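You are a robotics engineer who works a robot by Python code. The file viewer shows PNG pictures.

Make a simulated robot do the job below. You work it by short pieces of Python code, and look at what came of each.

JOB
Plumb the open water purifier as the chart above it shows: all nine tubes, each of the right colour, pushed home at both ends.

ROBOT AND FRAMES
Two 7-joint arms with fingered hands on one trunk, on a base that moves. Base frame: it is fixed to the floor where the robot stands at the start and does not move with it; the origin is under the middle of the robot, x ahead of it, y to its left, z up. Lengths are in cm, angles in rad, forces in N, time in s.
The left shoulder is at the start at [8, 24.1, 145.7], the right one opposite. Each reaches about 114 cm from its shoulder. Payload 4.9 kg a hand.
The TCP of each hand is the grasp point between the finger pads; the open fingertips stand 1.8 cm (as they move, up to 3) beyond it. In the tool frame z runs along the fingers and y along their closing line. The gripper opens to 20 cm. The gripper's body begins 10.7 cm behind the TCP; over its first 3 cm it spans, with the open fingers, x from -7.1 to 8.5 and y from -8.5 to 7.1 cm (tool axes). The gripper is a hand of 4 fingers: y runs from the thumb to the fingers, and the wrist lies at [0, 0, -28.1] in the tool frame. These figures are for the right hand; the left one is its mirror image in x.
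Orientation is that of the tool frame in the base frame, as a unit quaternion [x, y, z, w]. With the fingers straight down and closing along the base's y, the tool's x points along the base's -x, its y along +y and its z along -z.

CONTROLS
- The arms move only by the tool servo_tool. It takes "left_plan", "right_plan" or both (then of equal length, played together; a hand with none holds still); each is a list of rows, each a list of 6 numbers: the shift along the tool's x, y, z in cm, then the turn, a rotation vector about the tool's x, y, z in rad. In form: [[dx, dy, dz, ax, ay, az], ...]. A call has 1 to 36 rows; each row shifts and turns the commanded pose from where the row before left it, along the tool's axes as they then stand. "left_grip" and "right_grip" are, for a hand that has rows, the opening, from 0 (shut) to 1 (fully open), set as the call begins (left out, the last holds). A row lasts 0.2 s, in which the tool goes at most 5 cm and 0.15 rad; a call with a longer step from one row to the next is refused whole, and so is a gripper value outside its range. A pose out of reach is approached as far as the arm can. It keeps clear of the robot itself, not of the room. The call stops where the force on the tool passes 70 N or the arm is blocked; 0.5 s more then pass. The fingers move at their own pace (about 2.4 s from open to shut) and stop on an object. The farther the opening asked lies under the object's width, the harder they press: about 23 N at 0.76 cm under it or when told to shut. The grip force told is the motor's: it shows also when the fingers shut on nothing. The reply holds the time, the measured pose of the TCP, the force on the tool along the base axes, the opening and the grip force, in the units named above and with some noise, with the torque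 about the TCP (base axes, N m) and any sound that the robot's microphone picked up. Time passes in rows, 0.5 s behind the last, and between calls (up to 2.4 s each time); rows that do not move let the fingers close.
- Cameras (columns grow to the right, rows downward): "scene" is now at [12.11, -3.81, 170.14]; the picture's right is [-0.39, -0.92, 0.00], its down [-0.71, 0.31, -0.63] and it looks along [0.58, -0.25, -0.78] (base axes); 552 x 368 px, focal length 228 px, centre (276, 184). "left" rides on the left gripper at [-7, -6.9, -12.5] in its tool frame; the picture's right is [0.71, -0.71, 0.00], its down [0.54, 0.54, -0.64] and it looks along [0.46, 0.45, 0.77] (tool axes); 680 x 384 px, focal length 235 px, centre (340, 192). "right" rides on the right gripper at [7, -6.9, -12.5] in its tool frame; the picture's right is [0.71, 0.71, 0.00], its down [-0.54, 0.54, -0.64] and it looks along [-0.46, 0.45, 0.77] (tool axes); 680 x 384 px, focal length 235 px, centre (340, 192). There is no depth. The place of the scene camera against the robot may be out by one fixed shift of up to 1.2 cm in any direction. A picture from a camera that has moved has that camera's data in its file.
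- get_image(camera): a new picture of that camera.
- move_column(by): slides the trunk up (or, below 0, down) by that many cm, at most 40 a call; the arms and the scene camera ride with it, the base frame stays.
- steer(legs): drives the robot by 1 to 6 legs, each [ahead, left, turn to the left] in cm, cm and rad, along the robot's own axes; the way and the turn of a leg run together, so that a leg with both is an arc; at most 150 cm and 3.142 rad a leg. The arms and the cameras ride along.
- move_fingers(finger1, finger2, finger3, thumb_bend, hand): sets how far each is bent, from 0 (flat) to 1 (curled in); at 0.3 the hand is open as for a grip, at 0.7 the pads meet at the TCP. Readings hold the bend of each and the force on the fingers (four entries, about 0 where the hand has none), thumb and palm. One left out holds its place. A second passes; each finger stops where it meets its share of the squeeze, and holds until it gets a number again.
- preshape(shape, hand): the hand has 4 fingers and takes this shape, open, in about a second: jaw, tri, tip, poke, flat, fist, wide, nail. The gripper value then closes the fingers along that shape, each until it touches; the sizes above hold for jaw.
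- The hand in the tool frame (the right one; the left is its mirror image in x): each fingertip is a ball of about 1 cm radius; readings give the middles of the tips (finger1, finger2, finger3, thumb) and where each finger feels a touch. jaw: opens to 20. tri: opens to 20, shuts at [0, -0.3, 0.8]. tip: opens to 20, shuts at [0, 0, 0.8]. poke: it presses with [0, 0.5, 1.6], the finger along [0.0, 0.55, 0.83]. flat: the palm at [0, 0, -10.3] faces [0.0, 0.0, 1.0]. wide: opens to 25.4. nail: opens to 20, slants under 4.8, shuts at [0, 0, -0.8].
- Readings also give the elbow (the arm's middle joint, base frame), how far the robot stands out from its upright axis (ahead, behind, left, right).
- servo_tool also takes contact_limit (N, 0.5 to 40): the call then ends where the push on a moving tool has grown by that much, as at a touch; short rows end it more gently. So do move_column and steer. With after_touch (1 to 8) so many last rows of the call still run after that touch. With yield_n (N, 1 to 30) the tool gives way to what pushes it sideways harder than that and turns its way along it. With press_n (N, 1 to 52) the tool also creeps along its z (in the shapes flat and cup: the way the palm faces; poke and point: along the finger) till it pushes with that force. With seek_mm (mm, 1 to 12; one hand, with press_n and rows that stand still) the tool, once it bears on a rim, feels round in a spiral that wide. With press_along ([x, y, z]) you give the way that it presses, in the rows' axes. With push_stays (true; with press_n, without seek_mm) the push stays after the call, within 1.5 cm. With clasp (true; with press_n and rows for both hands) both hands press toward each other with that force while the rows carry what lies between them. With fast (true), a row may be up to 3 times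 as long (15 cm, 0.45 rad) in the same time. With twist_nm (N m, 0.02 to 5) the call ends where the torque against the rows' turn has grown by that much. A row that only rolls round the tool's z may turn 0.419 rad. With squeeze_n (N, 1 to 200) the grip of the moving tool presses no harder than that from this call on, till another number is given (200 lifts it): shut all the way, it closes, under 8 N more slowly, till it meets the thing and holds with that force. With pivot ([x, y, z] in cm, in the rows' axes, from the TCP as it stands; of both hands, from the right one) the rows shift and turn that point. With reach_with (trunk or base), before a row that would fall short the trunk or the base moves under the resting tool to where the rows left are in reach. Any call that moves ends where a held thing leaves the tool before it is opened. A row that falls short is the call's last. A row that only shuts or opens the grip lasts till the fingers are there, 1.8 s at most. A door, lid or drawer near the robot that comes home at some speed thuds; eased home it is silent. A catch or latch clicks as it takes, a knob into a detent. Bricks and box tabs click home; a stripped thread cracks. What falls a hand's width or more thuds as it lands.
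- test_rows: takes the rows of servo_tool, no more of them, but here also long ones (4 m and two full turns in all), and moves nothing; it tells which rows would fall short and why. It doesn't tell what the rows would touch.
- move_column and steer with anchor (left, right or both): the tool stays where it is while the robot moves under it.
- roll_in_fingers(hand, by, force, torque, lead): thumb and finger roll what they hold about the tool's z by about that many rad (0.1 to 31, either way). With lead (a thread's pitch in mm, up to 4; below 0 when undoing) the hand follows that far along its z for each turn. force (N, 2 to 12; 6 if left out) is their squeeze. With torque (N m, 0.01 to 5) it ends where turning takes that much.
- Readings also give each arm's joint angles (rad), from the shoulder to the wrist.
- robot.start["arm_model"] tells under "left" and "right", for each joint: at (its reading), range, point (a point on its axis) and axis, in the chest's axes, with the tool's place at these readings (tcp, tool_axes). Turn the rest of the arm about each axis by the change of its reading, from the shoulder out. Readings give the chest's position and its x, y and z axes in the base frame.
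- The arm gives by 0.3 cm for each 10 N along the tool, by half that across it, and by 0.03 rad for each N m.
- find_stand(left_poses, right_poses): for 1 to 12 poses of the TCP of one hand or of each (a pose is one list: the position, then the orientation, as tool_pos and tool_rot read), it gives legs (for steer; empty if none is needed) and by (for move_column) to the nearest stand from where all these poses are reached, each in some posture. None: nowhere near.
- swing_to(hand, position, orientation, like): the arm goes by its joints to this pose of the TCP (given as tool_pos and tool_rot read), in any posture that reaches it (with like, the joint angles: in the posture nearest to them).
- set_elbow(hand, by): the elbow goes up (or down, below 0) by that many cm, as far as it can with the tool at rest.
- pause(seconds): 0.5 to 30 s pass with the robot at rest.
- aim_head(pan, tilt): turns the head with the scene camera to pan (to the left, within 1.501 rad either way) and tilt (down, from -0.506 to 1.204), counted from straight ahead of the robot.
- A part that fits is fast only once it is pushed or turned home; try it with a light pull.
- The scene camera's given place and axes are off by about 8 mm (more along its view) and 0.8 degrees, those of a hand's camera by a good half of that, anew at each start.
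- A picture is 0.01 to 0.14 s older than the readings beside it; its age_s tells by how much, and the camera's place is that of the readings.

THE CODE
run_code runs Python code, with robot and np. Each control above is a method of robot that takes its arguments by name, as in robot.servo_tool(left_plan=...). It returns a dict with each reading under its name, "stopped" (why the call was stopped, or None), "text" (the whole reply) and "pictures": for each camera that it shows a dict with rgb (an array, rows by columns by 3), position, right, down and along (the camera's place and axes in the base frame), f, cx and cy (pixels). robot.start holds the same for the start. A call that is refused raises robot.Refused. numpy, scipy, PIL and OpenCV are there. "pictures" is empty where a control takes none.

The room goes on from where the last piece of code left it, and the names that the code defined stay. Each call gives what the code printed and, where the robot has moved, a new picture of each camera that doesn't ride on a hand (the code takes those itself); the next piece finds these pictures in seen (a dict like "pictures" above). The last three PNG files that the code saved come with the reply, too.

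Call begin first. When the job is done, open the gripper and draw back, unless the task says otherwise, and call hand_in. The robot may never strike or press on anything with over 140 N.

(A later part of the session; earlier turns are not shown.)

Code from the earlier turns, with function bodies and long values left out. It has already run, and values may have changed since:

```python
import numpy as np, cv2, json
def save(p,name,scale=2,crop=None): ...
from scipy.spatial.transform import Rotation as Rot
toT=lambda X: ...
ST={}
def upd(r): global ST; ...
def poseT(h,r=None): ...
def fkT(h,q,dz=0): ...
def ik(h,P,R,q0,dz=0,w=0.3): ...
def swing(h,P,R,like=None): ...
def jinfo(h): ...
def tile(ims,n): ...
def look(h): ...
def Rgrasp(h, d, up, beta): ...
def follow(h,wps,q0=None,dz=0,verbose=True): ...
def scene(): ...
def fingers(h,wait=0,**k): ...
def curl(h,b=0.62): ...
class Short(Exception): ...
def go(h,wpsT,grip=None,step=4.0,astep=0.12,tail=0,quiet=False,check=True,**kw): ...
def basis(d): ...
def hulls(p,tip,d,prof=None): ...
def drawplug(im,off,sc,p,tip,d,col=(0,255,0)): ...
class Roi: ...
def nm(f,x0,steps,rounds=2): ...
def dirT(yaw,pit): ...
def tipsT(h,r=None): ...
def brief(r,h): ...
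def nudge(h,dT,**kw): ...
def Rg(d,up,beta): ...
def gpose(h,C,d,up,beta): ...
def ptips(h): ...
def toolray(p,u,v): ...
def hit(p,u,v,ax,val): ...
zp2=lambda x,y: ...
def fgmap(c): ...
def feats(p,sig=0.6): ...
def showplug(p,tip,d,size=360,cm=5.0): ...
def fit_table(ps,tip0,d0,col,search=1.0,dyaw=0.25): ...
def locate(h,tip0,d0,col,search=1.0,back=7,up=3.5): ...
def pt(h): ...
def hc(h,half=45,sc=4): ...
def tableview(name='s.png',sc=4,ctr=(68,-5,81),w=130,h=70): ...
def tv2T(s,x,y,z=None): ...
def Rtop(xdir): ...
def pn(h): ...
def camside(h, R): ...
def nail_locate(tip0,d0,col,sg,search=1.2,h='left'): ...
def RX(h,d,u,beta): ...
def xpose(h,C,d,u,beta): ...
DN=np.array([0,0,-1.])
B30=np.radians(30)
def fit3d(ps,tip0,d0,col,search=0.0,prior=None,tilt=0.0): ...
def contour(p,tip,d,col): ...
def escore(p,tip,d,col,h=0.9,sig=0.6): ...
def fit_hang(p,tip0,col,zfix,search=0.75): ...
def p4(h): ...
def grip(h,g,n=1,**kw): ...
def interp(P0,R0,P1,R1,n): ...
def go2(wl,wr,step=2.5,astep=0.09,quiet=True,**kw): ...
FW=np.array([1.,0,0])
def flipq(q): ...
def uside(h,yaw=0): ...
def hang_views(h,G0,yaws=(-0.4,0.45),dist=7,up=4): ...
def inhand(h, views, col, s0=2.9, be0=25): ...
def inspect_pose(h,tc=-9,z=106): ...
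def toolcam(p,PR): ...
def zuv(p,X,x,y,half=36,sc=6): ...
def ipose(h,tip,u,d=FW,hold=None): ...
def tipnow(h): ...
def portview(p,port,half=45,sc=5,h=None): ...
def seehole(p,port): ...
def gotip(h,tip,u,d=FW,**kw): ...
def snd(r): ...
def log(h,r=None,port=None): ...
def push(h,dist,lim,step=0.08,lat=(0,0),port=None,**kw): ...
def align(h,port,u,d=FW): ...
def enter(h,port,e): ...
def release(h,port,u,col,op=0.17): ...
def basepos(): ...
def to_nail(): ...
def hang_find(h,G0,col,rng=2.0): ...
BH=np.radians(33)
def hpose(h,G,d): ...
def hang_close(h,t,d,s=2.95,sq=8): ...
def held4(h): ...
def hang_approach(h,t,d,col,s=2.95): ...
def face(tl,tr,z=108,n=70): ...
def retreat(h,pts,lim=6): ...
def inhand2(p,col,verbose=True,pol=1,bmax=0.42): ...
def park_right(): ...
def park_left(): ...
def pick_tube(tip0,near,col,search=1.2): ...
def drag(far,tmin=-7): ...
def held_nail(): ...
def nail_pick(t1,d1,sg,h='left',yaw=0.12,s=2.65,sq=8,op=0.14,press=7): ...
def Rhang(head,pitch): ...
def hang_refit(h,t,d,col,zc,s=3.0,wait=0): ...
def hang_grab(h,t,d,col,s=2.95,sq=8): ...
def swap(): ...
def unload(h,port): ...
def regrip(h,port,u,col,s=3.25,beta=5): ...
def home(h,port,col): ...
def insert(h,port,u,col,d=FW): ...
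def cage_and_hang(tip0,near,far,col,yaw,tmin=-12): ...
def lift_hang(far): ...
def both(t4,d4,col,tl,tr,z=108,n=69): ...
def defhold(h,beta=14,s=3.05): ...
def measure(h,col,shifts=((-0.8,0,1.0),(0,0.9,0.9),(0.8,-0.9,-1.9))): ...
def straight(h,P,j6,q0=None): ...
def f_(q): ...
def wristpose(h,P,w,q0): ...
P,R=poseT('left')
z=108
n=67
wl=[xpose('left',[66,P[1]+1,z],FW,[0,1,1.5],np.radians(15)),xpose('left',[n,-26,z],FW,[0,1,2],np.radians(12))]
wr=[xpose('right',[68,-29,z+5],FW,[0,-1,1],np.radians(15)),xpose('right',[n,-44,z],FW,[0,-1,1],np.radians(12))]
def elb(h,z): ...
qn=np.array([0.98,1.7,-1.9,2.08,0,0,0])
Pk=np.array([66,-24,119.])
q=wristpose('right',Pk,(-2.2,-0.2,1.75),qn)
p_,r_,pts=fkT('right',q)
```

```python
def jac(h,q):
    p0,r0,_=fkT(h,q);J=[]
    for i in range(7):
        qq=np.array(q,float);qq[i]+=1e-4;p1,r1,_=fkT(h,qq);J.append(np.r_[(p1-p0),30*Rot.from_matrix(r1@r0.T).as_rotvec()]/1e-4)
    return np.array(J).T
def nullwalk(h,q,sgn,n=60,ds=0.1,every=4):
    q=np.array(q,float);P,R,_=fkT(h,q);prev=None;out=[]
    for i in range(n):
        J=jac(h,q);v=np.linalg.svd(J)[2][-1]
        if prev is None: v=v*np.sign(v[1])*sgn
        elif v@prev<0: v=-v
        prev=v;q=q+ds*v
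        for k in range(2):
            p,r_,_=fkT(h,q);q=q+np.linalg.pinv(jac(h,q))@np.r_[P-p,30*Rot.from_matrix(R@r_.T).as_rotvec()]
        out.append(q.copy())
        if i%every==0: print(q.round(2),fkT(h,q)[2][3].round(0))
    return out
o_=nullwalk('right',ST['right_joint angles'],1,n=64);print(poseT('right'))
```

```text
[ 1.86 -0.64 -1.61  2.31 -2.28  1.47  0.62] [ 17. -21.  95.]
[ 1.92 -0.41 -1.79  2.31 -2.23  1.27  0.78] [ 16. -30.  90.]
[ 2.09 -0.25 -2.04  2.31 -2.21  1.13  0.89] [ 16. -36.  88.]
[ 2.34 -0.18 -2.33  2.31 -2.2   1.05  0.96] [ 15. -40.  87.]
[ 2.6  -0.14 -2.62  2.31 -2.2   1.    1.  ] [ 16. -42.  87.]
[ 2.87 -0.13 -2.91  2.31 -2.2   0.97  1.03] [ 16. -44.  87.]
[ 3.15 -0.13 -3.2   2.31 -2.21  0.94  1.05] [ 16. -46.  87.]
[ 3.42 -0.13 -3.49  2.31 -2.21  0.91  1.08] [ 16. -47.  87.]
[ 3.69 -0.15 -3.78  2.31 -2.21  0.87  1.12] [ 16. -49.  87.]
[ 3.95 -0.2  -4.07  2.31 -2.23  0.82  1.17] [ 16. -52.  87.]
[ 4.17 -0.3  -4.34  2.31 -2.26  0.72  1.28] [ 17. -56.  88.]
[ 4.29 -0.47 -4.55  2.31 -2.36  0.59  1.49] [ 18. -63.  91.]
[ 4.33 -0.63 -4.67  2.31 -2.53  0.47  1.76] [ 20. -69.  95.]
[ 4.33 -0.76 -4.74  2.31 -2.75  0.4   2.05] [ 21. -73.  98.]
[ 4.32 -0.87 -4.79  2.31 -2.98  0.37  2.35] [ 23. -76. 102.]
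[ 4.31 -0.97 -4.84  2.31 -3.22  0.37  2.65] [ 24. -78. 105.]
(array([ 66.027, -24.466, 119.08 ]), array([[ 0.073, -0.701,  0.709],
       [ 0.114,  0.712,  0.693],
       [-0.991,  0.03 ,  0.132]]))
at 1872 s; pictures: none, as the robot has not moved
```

```python
P,R=poseT('right')
Rr=Rot.from_euler('z',-0.3).as_matrix()@R
print(follow('right',[(np.array([66,-22,124.]),Rr)]))
go('right',(np.array([66,-22,124.]),Rr),step=1.2,astep=0.06,quiet=True);jinfo('right')
print(BH,follow('left',[hpose('left',np.array([62,-18,96.]),DN)]))
go('left',hpose('left',np.array([62,-18,96.]),DN),step=1.2,astep=0.06,quiet=True);p4('left');p4('right')
save(scene(),'s.png',3,crop=(150,70,420,300))
```

```text
[ 66. -22. 124.] [ 1.64 -0.75 -1.65  2.42 -2.7   1.16  0.66] 0.02 [ 12. -15.  98.]
(array([ 1.64 , -0.751, -1.65 ,  2.416, -2.697,  1.159,  0.656]), np.float64(0.021011529022457582))
right [1.611, -0.848, -1.593, 2.435, -2.702, 1.199, 0.56] elbow [ 11.2 -12.6 100.8] chest [ -1.5 -21.9 130.4]
[ 62. -18.  97.] [ 0.83  1.2  -1.51  1.89  1.54 -1.25 -1.36] 0.0 [ 37.  30. 114.]
0.5759586531581288 (array([ 0.825,  1.203, -1.506,  1.885,  1.543, -1.253, -1.363]), np.float64(0.0020775912048965513))
w 1.33 gf 8.3 [[-1.12, 0.03, 0.58], [-0.03, 1.65, 0.77], [1.67, 0.13, 0.77], [0.05, -1.25, 0.56]] N [6.4, 7.5, 7.3, 0.0, 6.2, 0.1] F [-1.5  0.2  8.8]
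w 1.06 gf 7.5 [[1.31, -0.1, 0.74], [0.77, 1.37, 0.7], [-1.53, -0.01, 0.74], [0.04, -1.25, 0.69]] N [7.5, 7.7, 7.2, 0.1, 5.8, 0.1] F [ 1.4  1.  -8.4]
at 1880 s; pictures: scene, s.png
```

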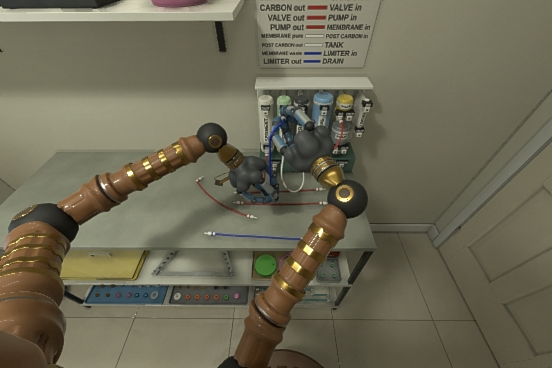

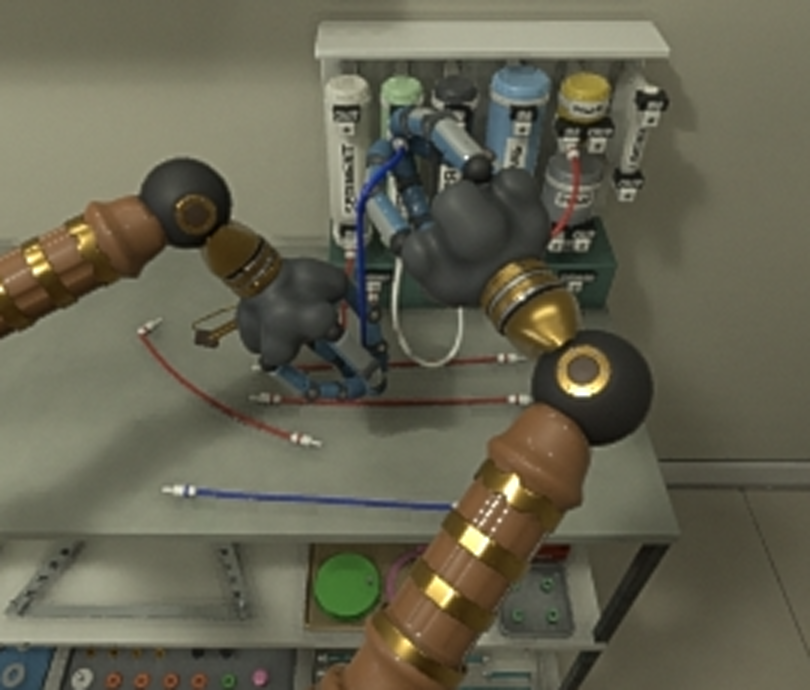

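```python
nudge('left',[0,0,3],step=0.6);p4('left');p4('right')
save(tile([look('right')['rgb'],look('left')['rgb']],1),'h.png',1.4)
```

```text
w 1.27 gf 5.9 [[-1.27, 0.01, 0.7], [-0.08, 1.65, 0.72], [1.44, 0.04, 0.69], [-0.05, -1.2, 0.65]] N [1.5, 6.5, 6.6, 0.0, 2.5, 0.0] F [-0.2 -0.9 -0.6]
w 1.0 gf 6.6 [[1.0, -0.02, 0.58], [0.5, 1.4, 0.75], [-1.68, -0.16, 0.76], [-0.01, -1.13, 0.66]] N [3.8, 6.5, 7.1, 0.0, 3.4, 0.0] F [ 0.6  0.7 -0.3]
at 1886 s; pictures: scene, h.png
```

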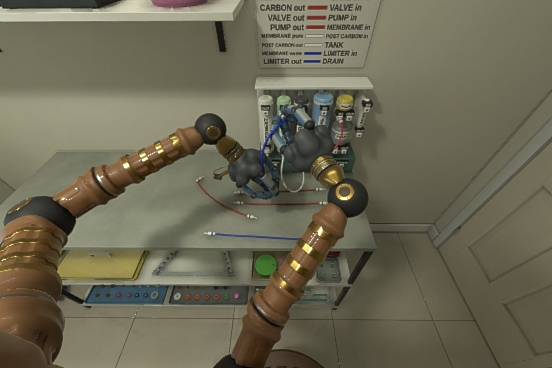

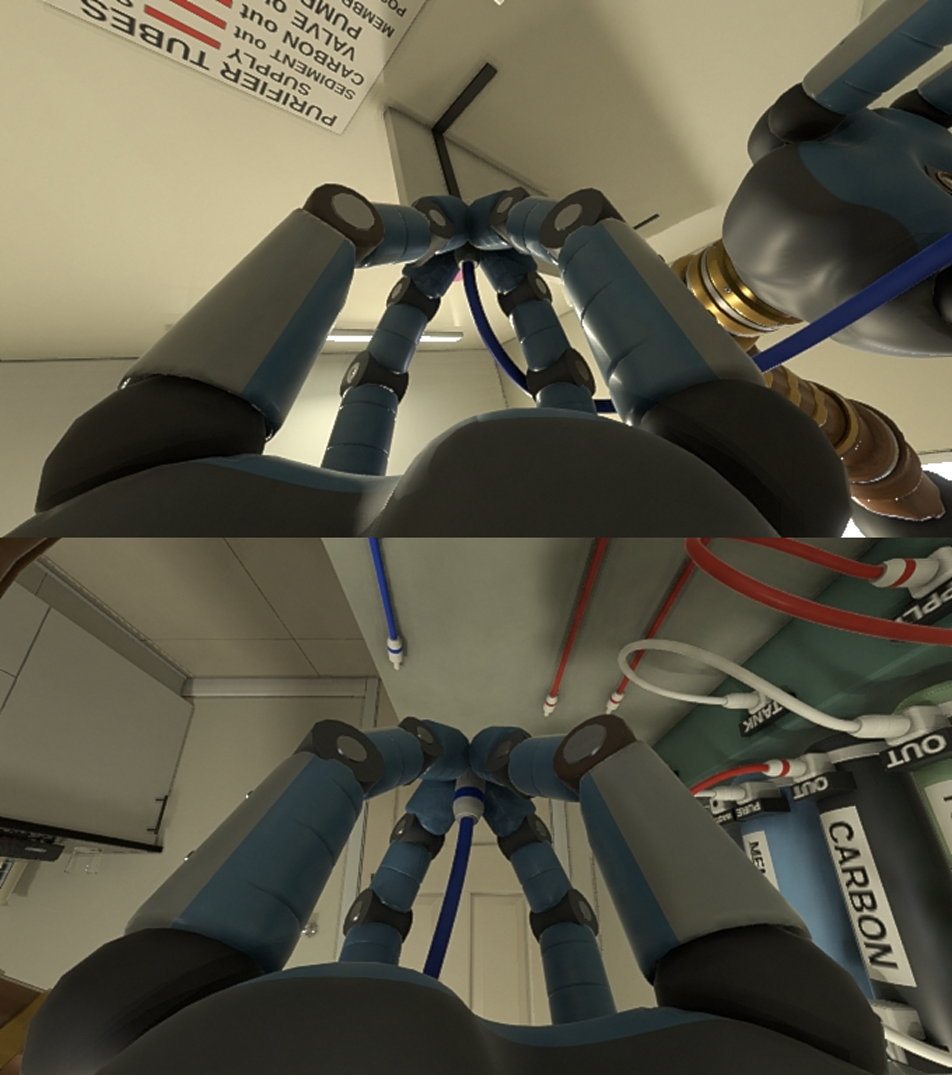

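```python
grip('left',0.24)
P,R=poseT('left');go('left',(P+[0,9,3],R),step=1.2,quiet=True);upd(robot.pause(seconds=1.5));p4('right')
a=look('left');save(a,'h.png',1.5)
TV=scene();save(TV,'s.png',4,crop=(200,90,380,260))
```

```text
w 0.99 gf 7.0 [[1.0, -0.02, 0.58], [0.57, 1.33, 0.71], [-1.68, -0.16, 0.76], [-0.01, -1.08, 0.64]] N [3.7, 6.4, 7.3, 0.0, 3.5, 0.0] F [-0.2  0.  -0.1]
at 1896 s; pictures: scene, h.png, s.png
```

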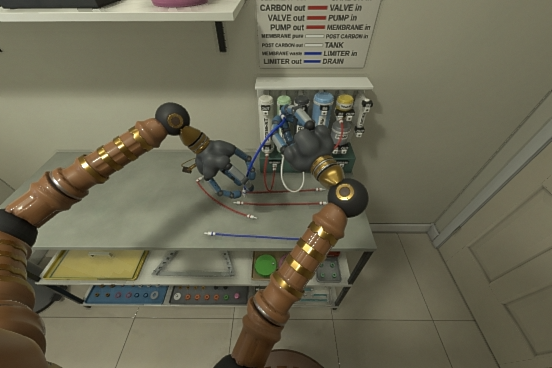

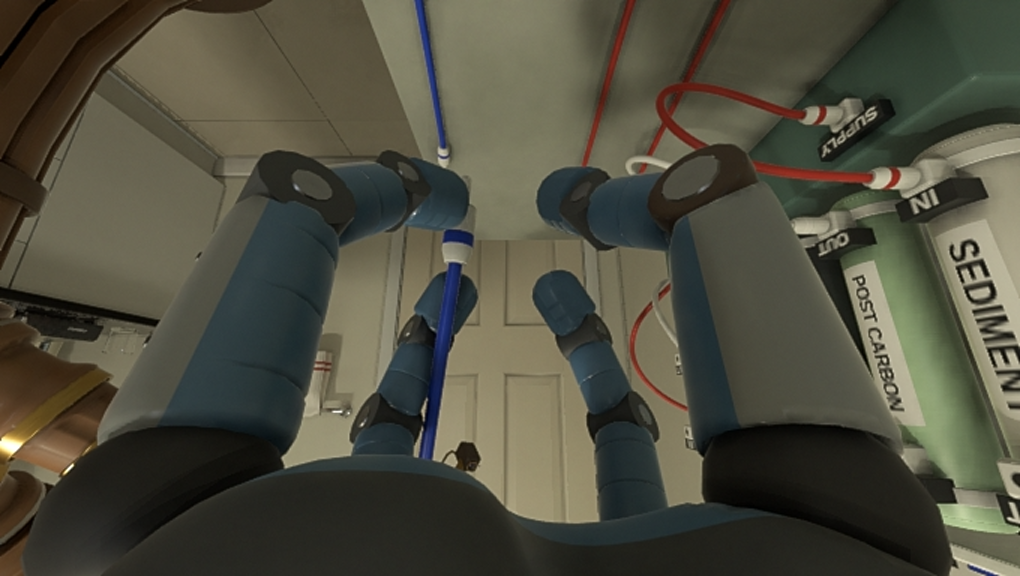

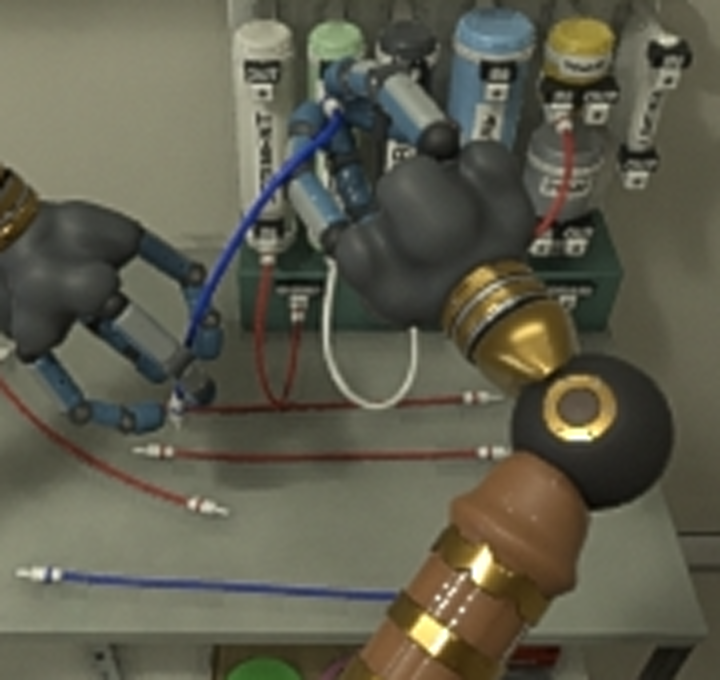

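```python
grip('left',0.3)
nudge('left',[-2.5,0,0],step=0.5);upd(robot.pause(seconds=2));p4('right')
a=look('left');save(a,'h.png',1.5)
TV=scene();save(TV,'s.png',4,crop=(200,90,380,260));print(poseT('left')[0])
```

```text
w 1.0 gf 6.5 [[1.0, -0.02, 0.58], [0.57, 1.33, 0.71], [-1.8, -0.14, 0.75], [-0.01, -1.08, 0.64]] N [3.6, 6.6, 7.3, 0.0, 3.6, 0.0] F [-0.3 -0.3 -0.1]
[ 59.464  -8.568 102.78 ]
at 1904 s; pictures: scene, h.png, s.png
```

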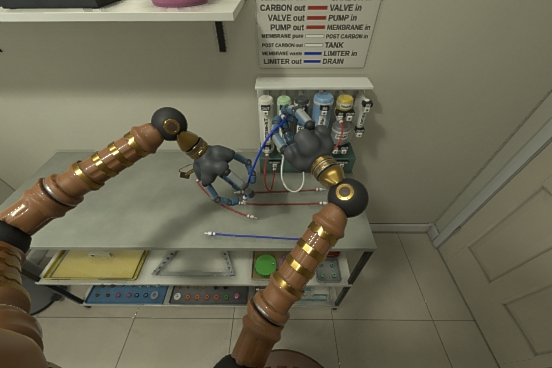

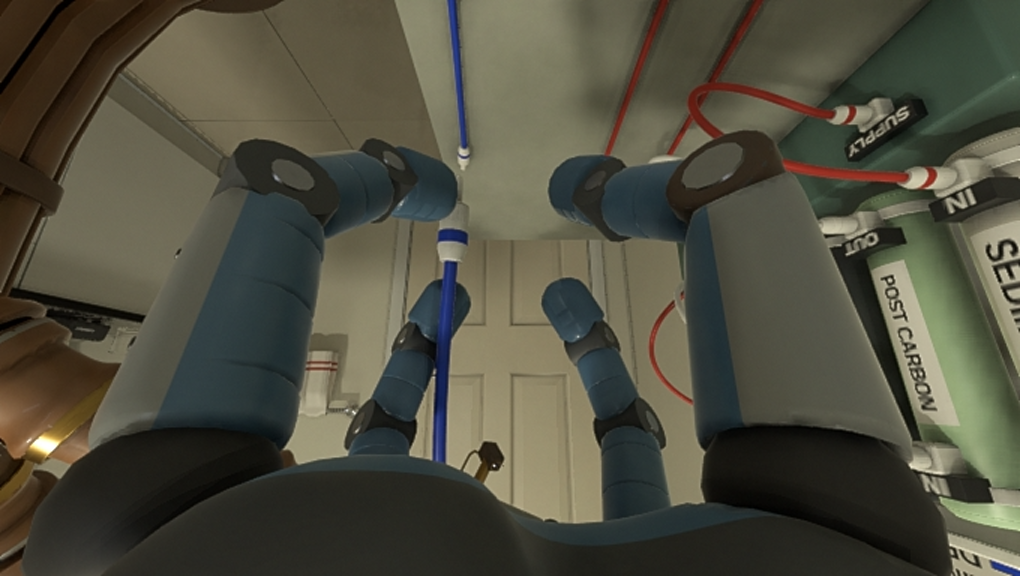

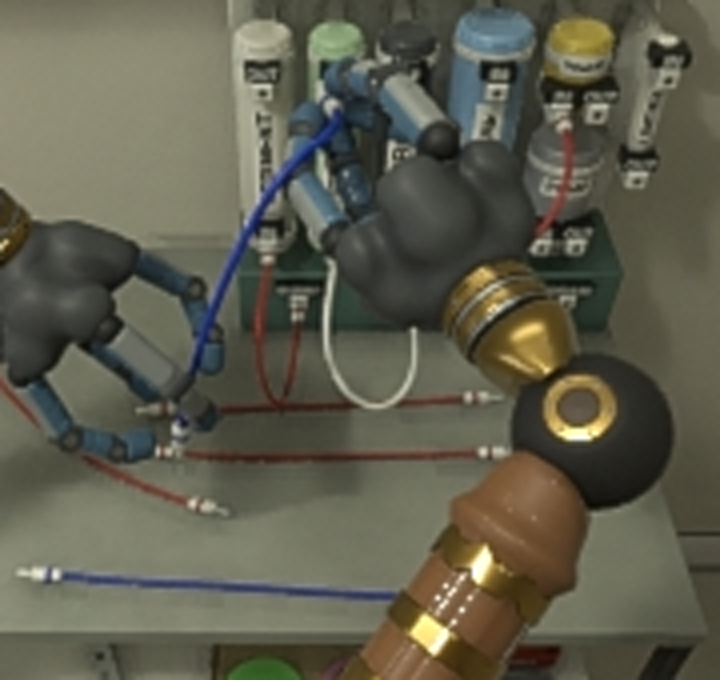

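```python
nudge('left',[-2.0,-8,0],step=0.6);upd(robot.pause(seconds=2));p4('right')
a=look('left');save(a,'h.png',1.5)
TV=scene();save(TV,'s.png',4,crop=(200,90,380,260));print(poseT('left')[0])
```

```text
w 1.0 gf 6.8 [[1.0, -0.02, 0.58], [0.57, 1.33, 0.71], [-1.8, -0.14, 0.75], [-0.01, -1.08, 0.64]] N [3.4, 6.6, 7.3, 0.1, 3.6, 0.0] F [-0.8  0.2 -0.5]
[ 57.616 -16.624 102.78 ]
at 1914 s; pictures: scene, h.png, s.png
```

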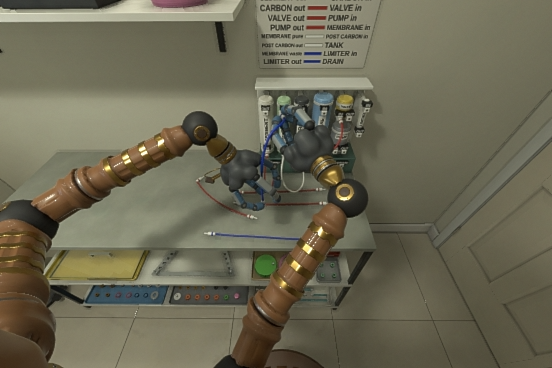

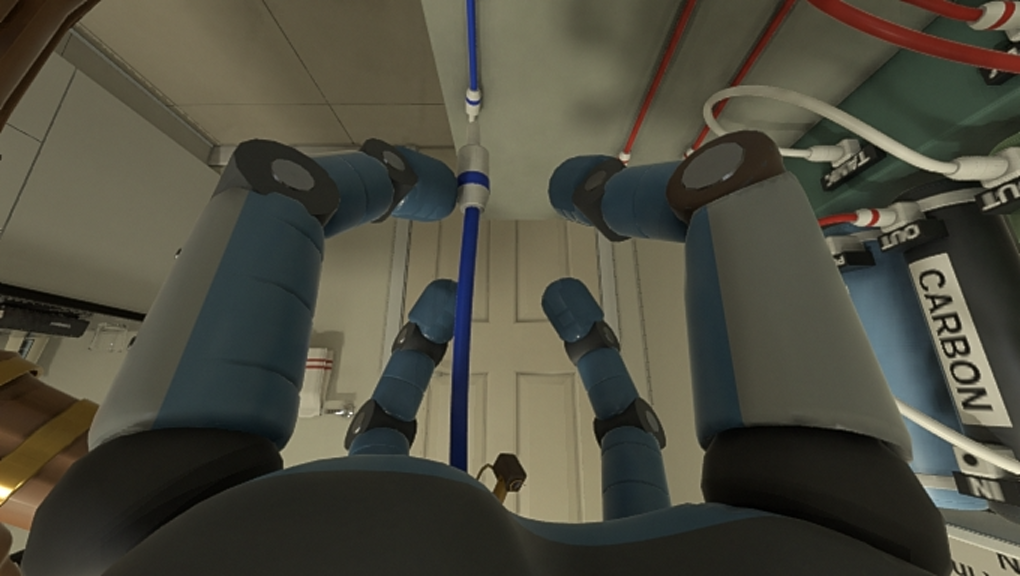

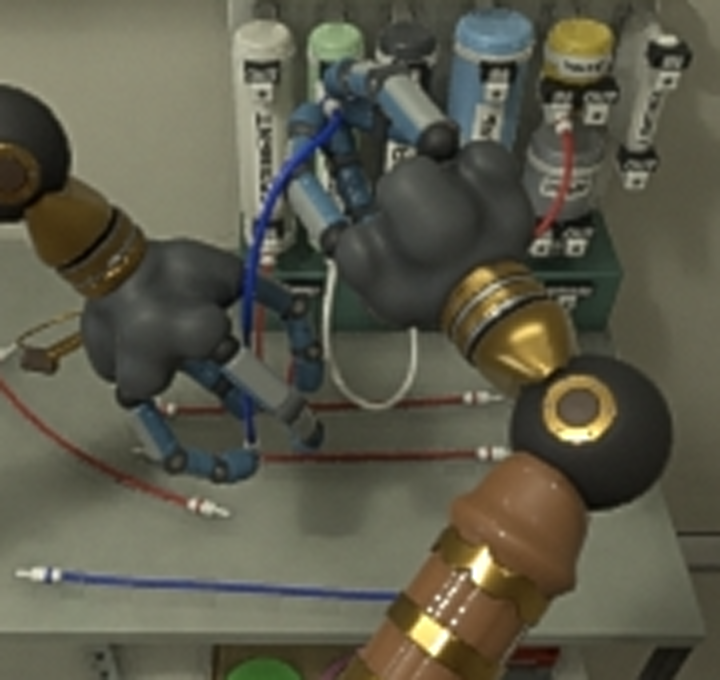

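```python
nudge('left',[-1.5,1.0,0],step=0.5);upd(robot.pause(seconds=2))
p1=look('left');nudge('left',[0,2.0,1.5],step=0.5);upd(robot.pause(seconds=1));p2=look('left')
save(tile([p1['rgb'],p2['rgb']],1),'h.png',1.4);print(poseT('left')[0])
```

```text
[ 56.07  -13.545 104.31 ]
at 1924 s; pictures: scene, h.png
```

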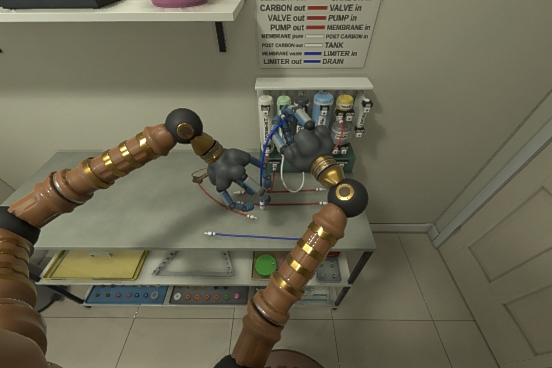

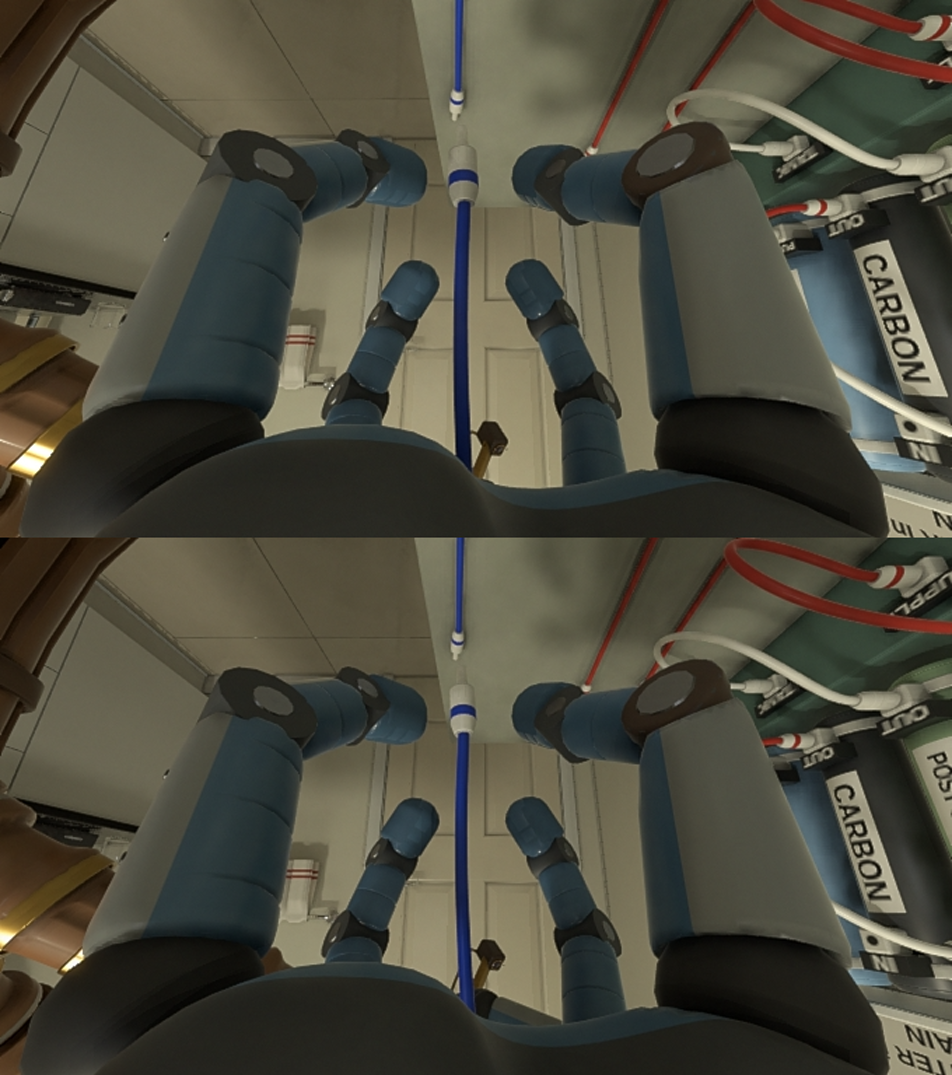

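```python
t,d,ims2,ps=hang_find('left',np.array([55.7,-15.3,99.5]),'B',rng=2.4)
save(tile([cv2.resize(i,(360,360)) for i in ims2],2),'z.png',1);p4('right')
```

```text
hanging [ 55.5  -15.01  96.65] [-0.051 -0.047 -0.998] 0.37
w 1.0 gf 6.5 [[1.0, -0.02, 0.58], [0.49, 1.42, 0.8], [-1.76, -0.27, 0.86], [0.0, -0.99, 0.56]] N [3.5, 6.7, 7.3, 0.0, 3.5, 0.0] F [ 0.6  0.1 -0.1]
at 1938 s; pictures: scene, z.png
```

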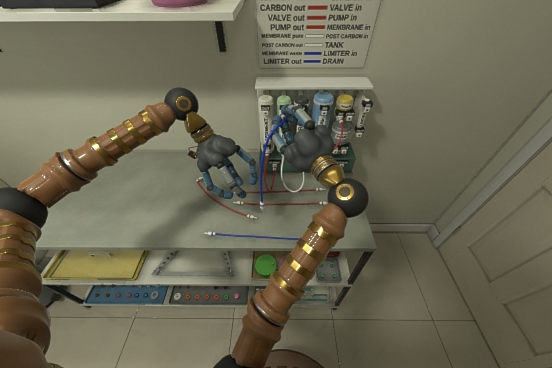

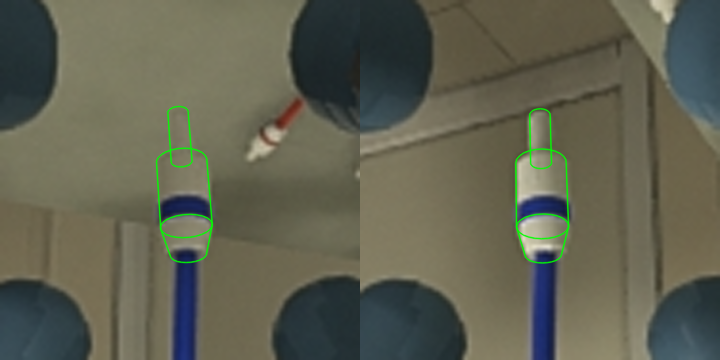

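```python
ok,ims3=hang_grab('left',t,d,'B',s=3.05);print(ok)
save(tile([cv2.resize(i,(360,360)) for i in ims3],2),'z.png',1);p4('right')
P,R=poseT('right')
wl=[xpose('left',[60,-8,106],[1,0,-1],[0,1,0.3],B30),xpose('left',[68,-6,114],FW,[0,1,1],np.radians(22)),xpose('left',[72,-9,122],FW,[0,1,1.5],np.radians(22))]
wr=[(np.array([65,-24,118.]),R),(np.array([64,-24,110.]),R),(np.array([63,-22,104.]),R)]
print(follow('left',wl),follow('right',wr))
```

```text
refit [ 55.45 -14.85  96.63] [-0.047 -0.035 -0.998] 0.4 grip centre off [-0.12 -0.09  0.1 ]
w 0.82 gf 5.8 [[-1.16, 0.04, 0.65], [-0.1, 1.62, 0.85], [1.77, 0.01, 0.94], [-0.02, -1.12, 0.83]] N [3.2, 5.8, 5.6, 0.0, 5.8, 0.1] F [-0.3 -0.7 -0.3]
True
w 0.81 gf 7.6 [[0.94, -0.06, 0.59], [0.51, 1.51, 0.9], [-1.68, -0.32, 0.95], [-0.04, -1.08, 0.79]] N [4.1, 7.8, 8.0, 0.1, 5.5, 0.0] F [ 0.3 -0.  -0.5]
[ 60.  -8. 107.] [ 1.22  1.25 -1.55  2.39  1.03 -1.07 -1.59] 0.01 [ 24.  41. 117.]
[ 67.  -6. 114.] [ 1.16  1.29 -1.72  2.46  0.09 -1.09 -1.83] 0.01 [ 26.  40. 118.]
[ 71.  -9. 122.] [ 0.96  1.53 -1.54  2.37  0.35 -1.23 -1.92] 0.0 [ 34.  37. 129.]
[ 65. -24. 118.] [ 1.5  -0.62 -1.45  2.4  -2.54  1.05  0.64] 0.01 [  8. -20.  94.]
[ 64. -24. 110.] [ 1.25 -0.55 -1.18  2.31 -2.34  0.88  0.51] 0.01 [  3. -24.  92.]
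[ 63. -22. 104.] [ 1.08 -0.55 -1.02  2.22 -2.2   0.75  0.35] 0.0 [ -1. -25.  91.]
(array([ 0.963,  1.526, -1.537,  2.375,  0.355, -1.228, -1.917]), np.float64(0.012921405097164117)) (array([ 1.079, -0.548, -1.024,  2.222, -2.196,  0.752,  0.346]), np.float64(0.015825469176861666))
at 1950 s; pictures: scene, z.png
```

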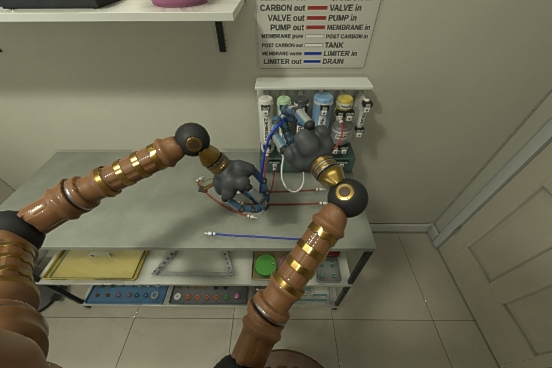

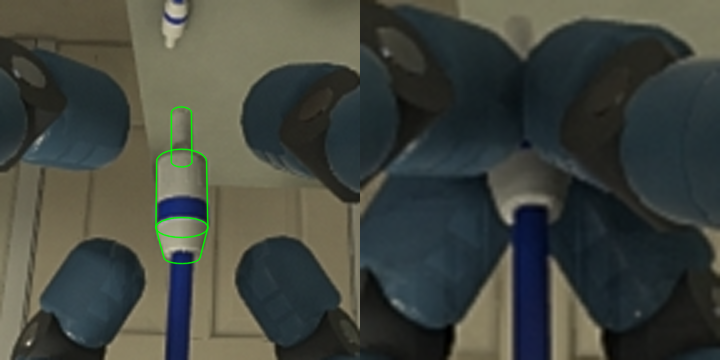

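```python
P,R=poseT('right')
wl=[xpose('left',[57,-11,107],[0.3,0,-1],[0,1,0],B30),xpose('left',[61,-6,115],[1,0,-1],[0,1,0.3],B30),xpose('left',[67,-6,125],FW,[0,1,1],np.radians(22)),xpose('left',[70,-10,133],FW,[0,1,2],np.radians(22))]
wr=[None,(np.array([66,-23,122.]),R),(np.array([66,-24,118.]),R),(np.array([66,-23,115.]),R)]
print(follow('left',wl))
go2(wl,wr,step=1.4,astep=0.07);p4('left');p4('right');jinfo('left');jinfo('right')
save(scene(),'s.png',3,crop=(150,40,420,300))
```

```text
[ 57. -11. 108.] [ 1.06  1.35 -1.43  2.26  1.45 -1.23 -1.26] 0.0 [ 30.  39. 121.]
[ 61.  -6. 116.] [ 1.2   1.38 -1.35  2.36  1.27 -1.11 -1.61] 0.01 [ 25.  42. 123.]
[ 66.  -6. 125.] [ 1.12  1.48 -1.46  2.51  0.39 -1.17 -1.82] 0.02 [ 29.  41. 127.]
[ 69. -10. 133.] [ 0.91  1.7  -1.29  2.37  0.67 -1.36 -2.05] 0.0 [ 36.  35. 137.]
(array([ 0.914,  1.701, -1.294,  2.368,  0.666, -1.355, -2.049]), np.float64(0.01587609272893162))
w 0.85 gf 7.1 [[-1.16, 0.04, 0.65], [-0.1, 1.62, 0.85], [1.69, 0.01, 0.81], [-0.02, -1.12, 0.83]] N [3.9, 9.5, 7.2, 0.0, 7.8, 0.0] F [ 0.  -0.8 -1. ]
w 0.77 gf 7.6 [[0.94, -0.06, 0.59], [0.41, 1.5, 0.79], [-1.78, -0.31, 0.88], [-0.04, -1.08, 0.79]] N [5.7, 8.2, 8.7, 0.1, 5.7, 0.0] F [-0.9  0.7  0.5]
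left [0.956, 1.798, -1.323, 2.386, 0.691, -1.29, -1.96] elbow [ 34.2  35.2 141.3] chest [ -1.5 -21.8 130.3]
right [1.475, -0.735, -1.354, 2.354, -2.47, 1.063, 0.459] elbow [  7.3 -16.6  96.7] chest [ -1.5 -21.8 130.3]
at 1961 s; pictures: scene, s.png
```

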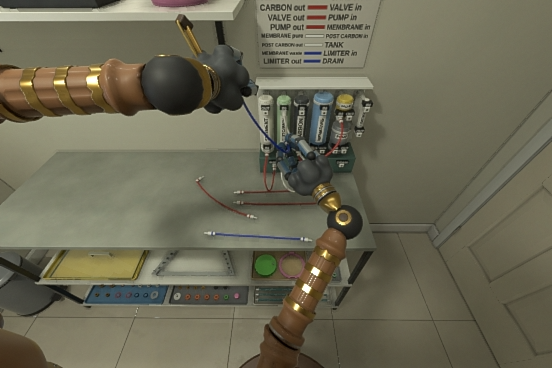

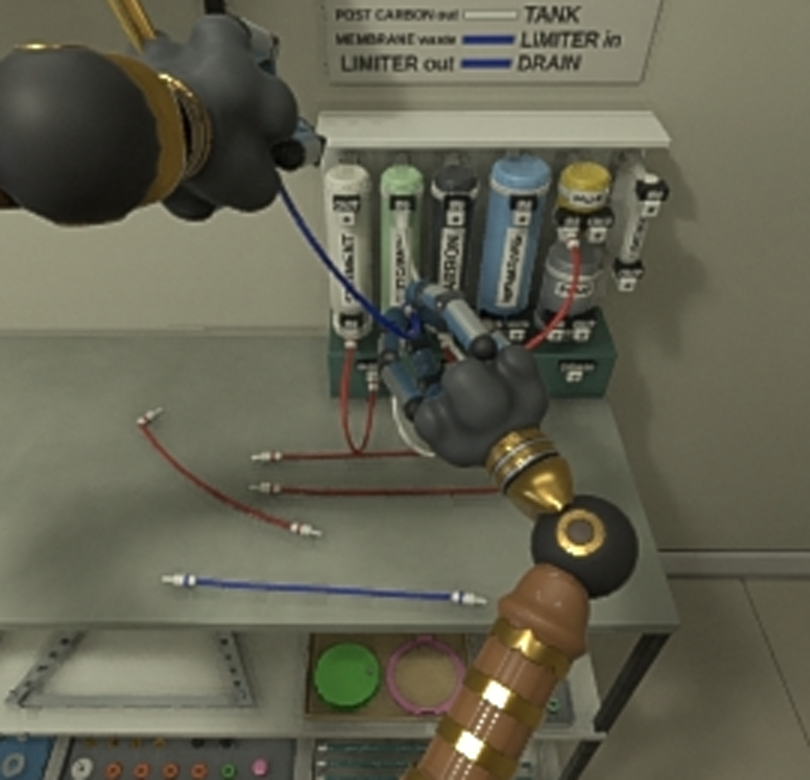

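```python
grip('right',0.5)
P,R=poseT('right')
r=go('right',[(P+[0,-6,-3],R),(P+[0,-14,-3],R)],step=0.5,contact_limit=3,quiet=True);print(r['stopped']);p4('left');jinfo('right')
upd(robot.pause(seconds=2))
save(scene(),'s.png',3,crop=(150,40,420,300))
```

```text
None
w 0.85 gf 5.3 [[-1.22, -0.02, 0.8], [-0.1, 1.62, 0.85], [1.69, 0.01, 0.81], [-0.02, -1.12, 0.83]] N [3.2, 8.2, 6.3, 0.0, 7.0, 0.1] F [0.7 0.3 0.8]
right [1.585, -0.394, -1.248, 2.34, -2.187, 1.1, 0.628] elbow [ 10.4 -30.2  88.7] chest [ -1.6 -22.  130.3]
at 1973 s; pictures: scene, s.png
```

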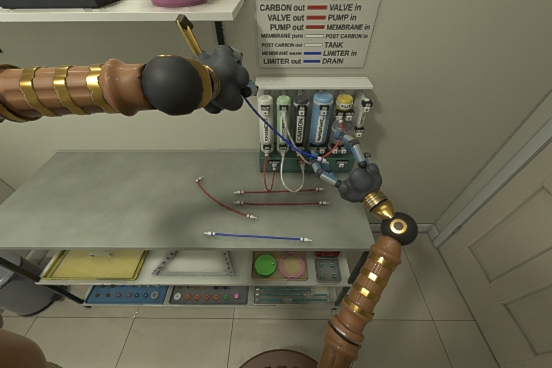

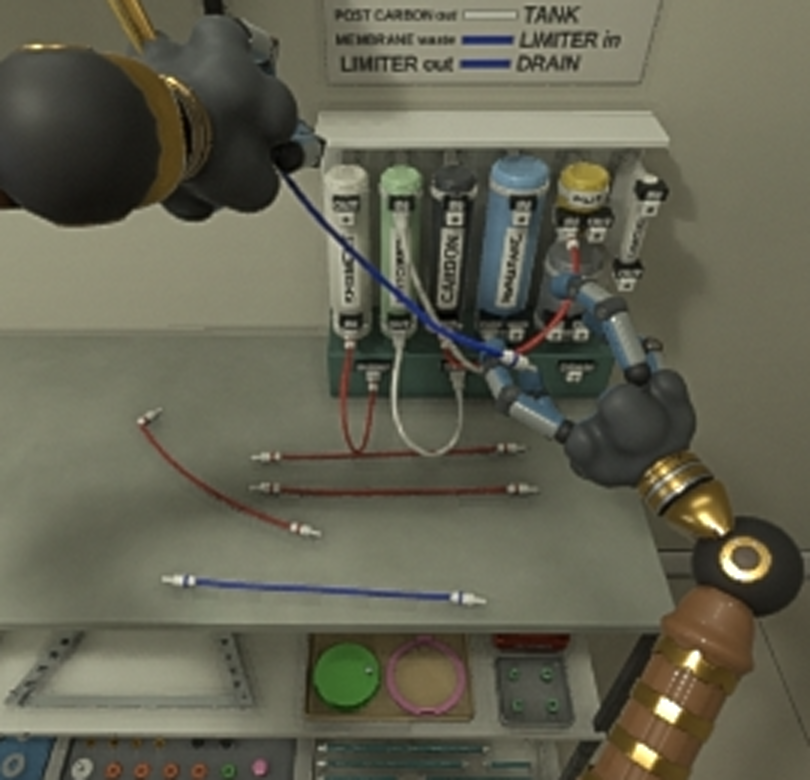

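```python
P,R=poseT('left');print(follow('left',[(P+[0,-14,3],R)]))
go('left',[(P+[0,-8,1],R),(P+[0,-14,4],R)],step=0.8,quiet=True)
P,R=poseT('right')
r=go('right',[(P+[-1,-6,-4],R),(P+[-1,-16,-3],R)],step=0.5,contact_limit=3,quiet=True);print(r['stopped']);p4('left');jinfo('right')
upd(robot.pause(seconds=2))
save(scene(),'s.png',3,crop=(150,40,420,300))
```

```text
[ 69. -24. 136.] [ 0.55  1.77 -1.29  2.21  0.68 -1.56 -1.97] 0.0 [ 45.  22. 140.]
(array([ 0.551,  1.769, -1.293,  2.215,  0.678, -1.56 , -1.972]), np.float64(0.00381806636462276))
None
w 0.79 gf 5.2 [[-1.19, 0.0, 0.66], [-0.1, 1.62, 0.85], [1.69, 0.01, 0.81], [-0.02, -1.12, 0.83]] N [3.7, 6.5, 5.6, 0.0, 6.2, 0.0] F [ 0.2  0.4 -0.5]
right [1.532, -0.065, -0.969, 2.208, -1.82, 1.08, 0.644] elbow [  9.3 -45.2  85.7] chest [ -1.5 -22.2 130.3]
at 1988 s; pictures: scene, s.png
```

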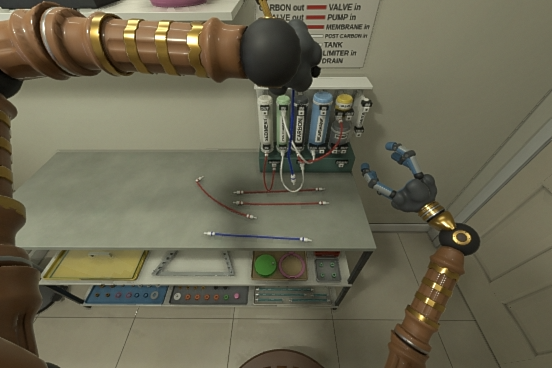

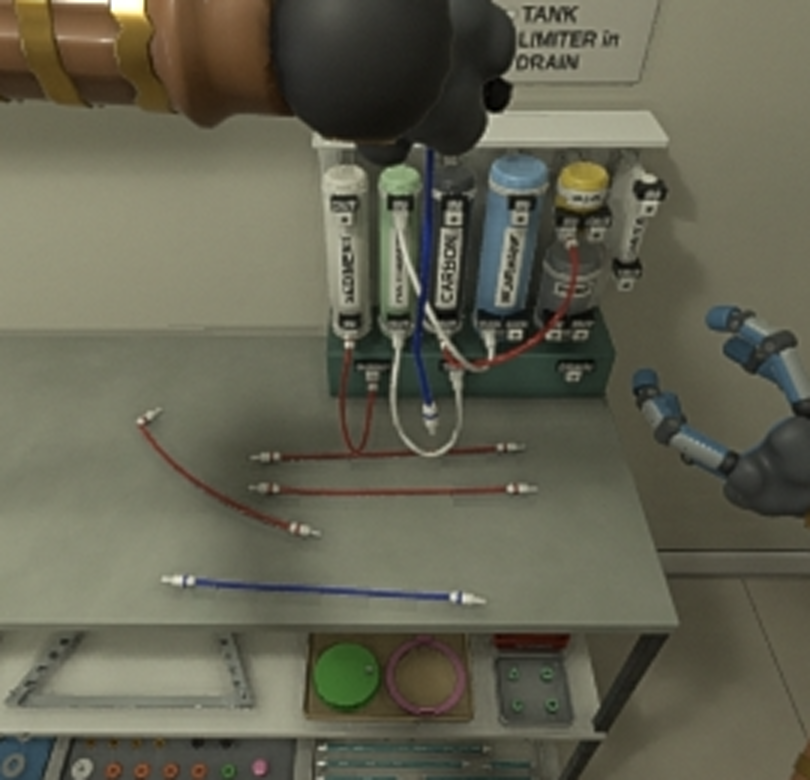

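```python
grip('right',0.3)
Pp,Rp=xpose('right',[60,-56,110],[1,0,-1],[0,-1,0.3],B30)
qq,e=ik('right',Pp,Rp,[0.9,1.3,-1.9,2.2,0.5,-1.0,-0.8]);print(qq.round(2),e,fkT('right',qq)[2][3])
r=swing('right',Pp,Rp,like=qq);p4('left')
```

```text
[ 1.57  1.17 -1.34  2.23  1.5  -1.18 -2.2 ] 0.013436081548980393 [ 10.363 -87.539 113.801]
right t 2000.1 posT [ 59.56 -56.35 110.57] F [-0.3 -0.1 -0.1] ff [0.0, 0.1, 0.1, 0.0, 0.1, 0.1] 
[1.566, 1.129, -1.311, 2.251, 1.477, -1.227, -2.189] [ 10.514 -87.115 111.92 ]
w 0.76 gf 5.5 [[-1.19, 0.0, 0.66], [-0.05, 1.66, 0.81], [1.65, 0.03, 0.74], [-0.02, -1.12, 0.83]] N [3.4, 7.0, 5.6, 0.0, 5.1, 0.0] F [0.2 0.5 0. ]
at 2000 s; pictures: scene
```

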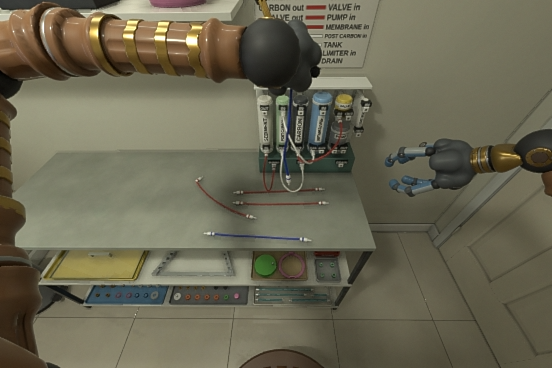

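```python
P,R=poseT('left');go('left',(np.array([70,-22,127.]),R),step=1.0,quiet=True);upd(robot.pause(seconds=2));p4('left')
G0=np.array([62,-22,98.])
go('right',xpose('right',G0+[0,-18,8],DN,uside('right'),B30),quiet=True,step=2.5);jinfo('right')
a=look('right');save(a,'h.png',1.6)
TV=scene();save(TV,'s.png',4,crop=(200,60,380,260))
```

```text
w 0.73 gf 5.4 [[-1.19, 0.0, 0.66], [-0.03, 1.54, 0.81], [1.68, -0.09, 0.88], [0.02, -1.35, 0.85]] N [3.2, 7.0, 5.5, 0.0, 5.5, 0.0] F [-0.3 -0.3 -0.1]
right [1.033, 1.321, -1.354, 1.925, 1.745, -1.454, -1.485] elbow [ 32.1 -81.4 120.3] chest [ -1.2 -22.1 130.4]
at 2009 s; pictures: scene, h.png, s.png
```

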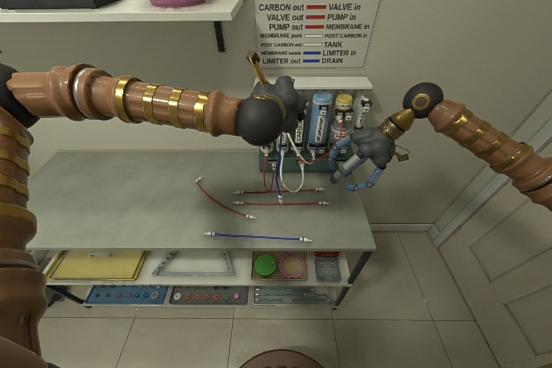

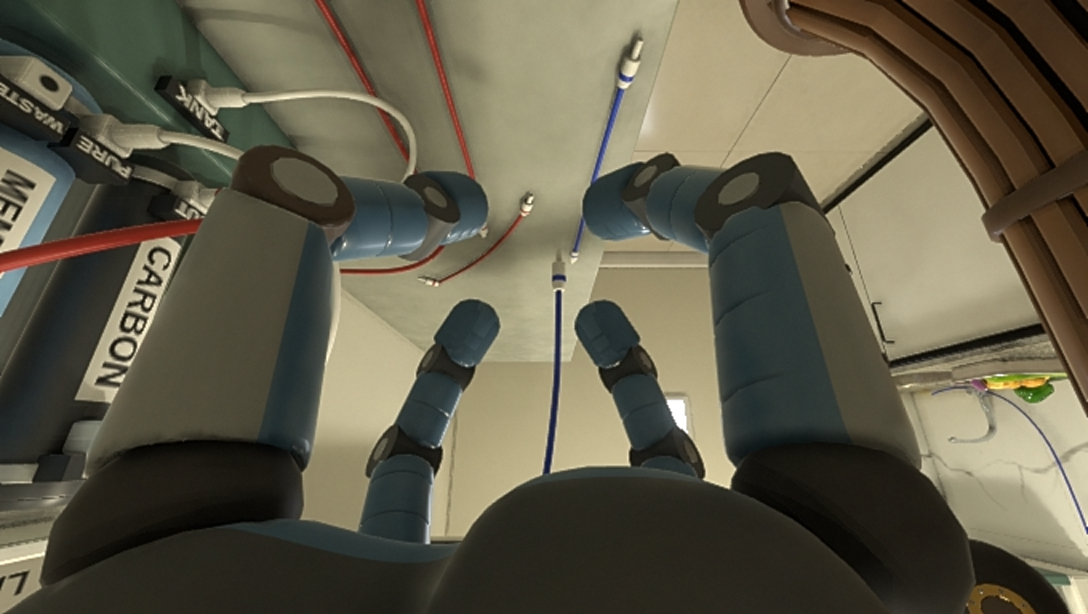

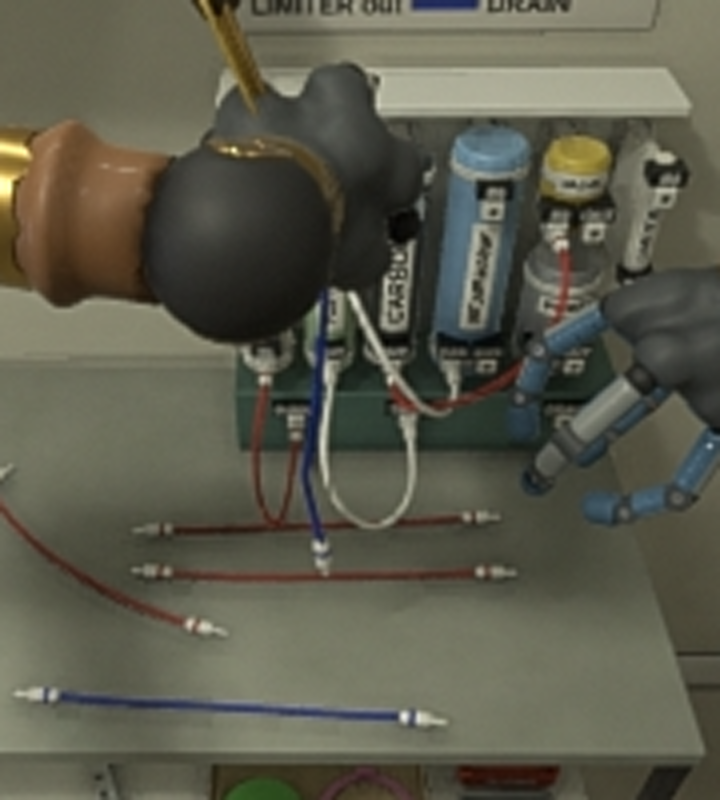

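```python
def ray(p,u,v):
    d=np.array(p['along'])+np.array(p['right'])*(u-p['cx'])/p['f']+np.array(p['down'])*(v-p['cy'])/p['f'];return np.array(p['position'],float),d/np.linalg.norm(d)
def tri2(obs):
    A=np.zeros((3,3));b=np.zeros(3)
    for p,u,v in obs:
        o,d=ray(p,u,v);M=np.eye(3)-np.outer(d,d);A+=M;b+=M@o
    return toT(np.linalg.solve(A,b))
Xc=tri2([(a,559/1.6,274/1.6),(TV,321/4+200,553/4+60)]);print(Xc)
t,d,ims2,ps=hang_find('right',Xc,'B',rng=2.0);jinfo('right')
save(tile([cv2.resize(i,(360,360)) for i in ims2],2),'z.png',1);p4('left')
```

```text
[ 60.225 -21.127  97.106]
hanging [ 60.49 -21.4   94.17] [-0.055 -0.052 -0.997] 0.42
right [0.716, 1.321, -1.414, 1.681, 1.791, -1.499, -1.855] elbow [ 41.9 -71.7 119.9] chest [ -1.3 -22.  130.5]
w 0.84 gf 5.6 [[-1.18, -0.02, 0.74], [-0.1, 1.67, 0.87], [1.71, -0.09, 0.8], [-0.04, -1.33, 0.78]] N [3.6, 7.3, 5.8, 0.1, 5.8, 0.0] F [-0.5 -0.8 -0.6]
at 2020 s; pictures: scene, z.png
```

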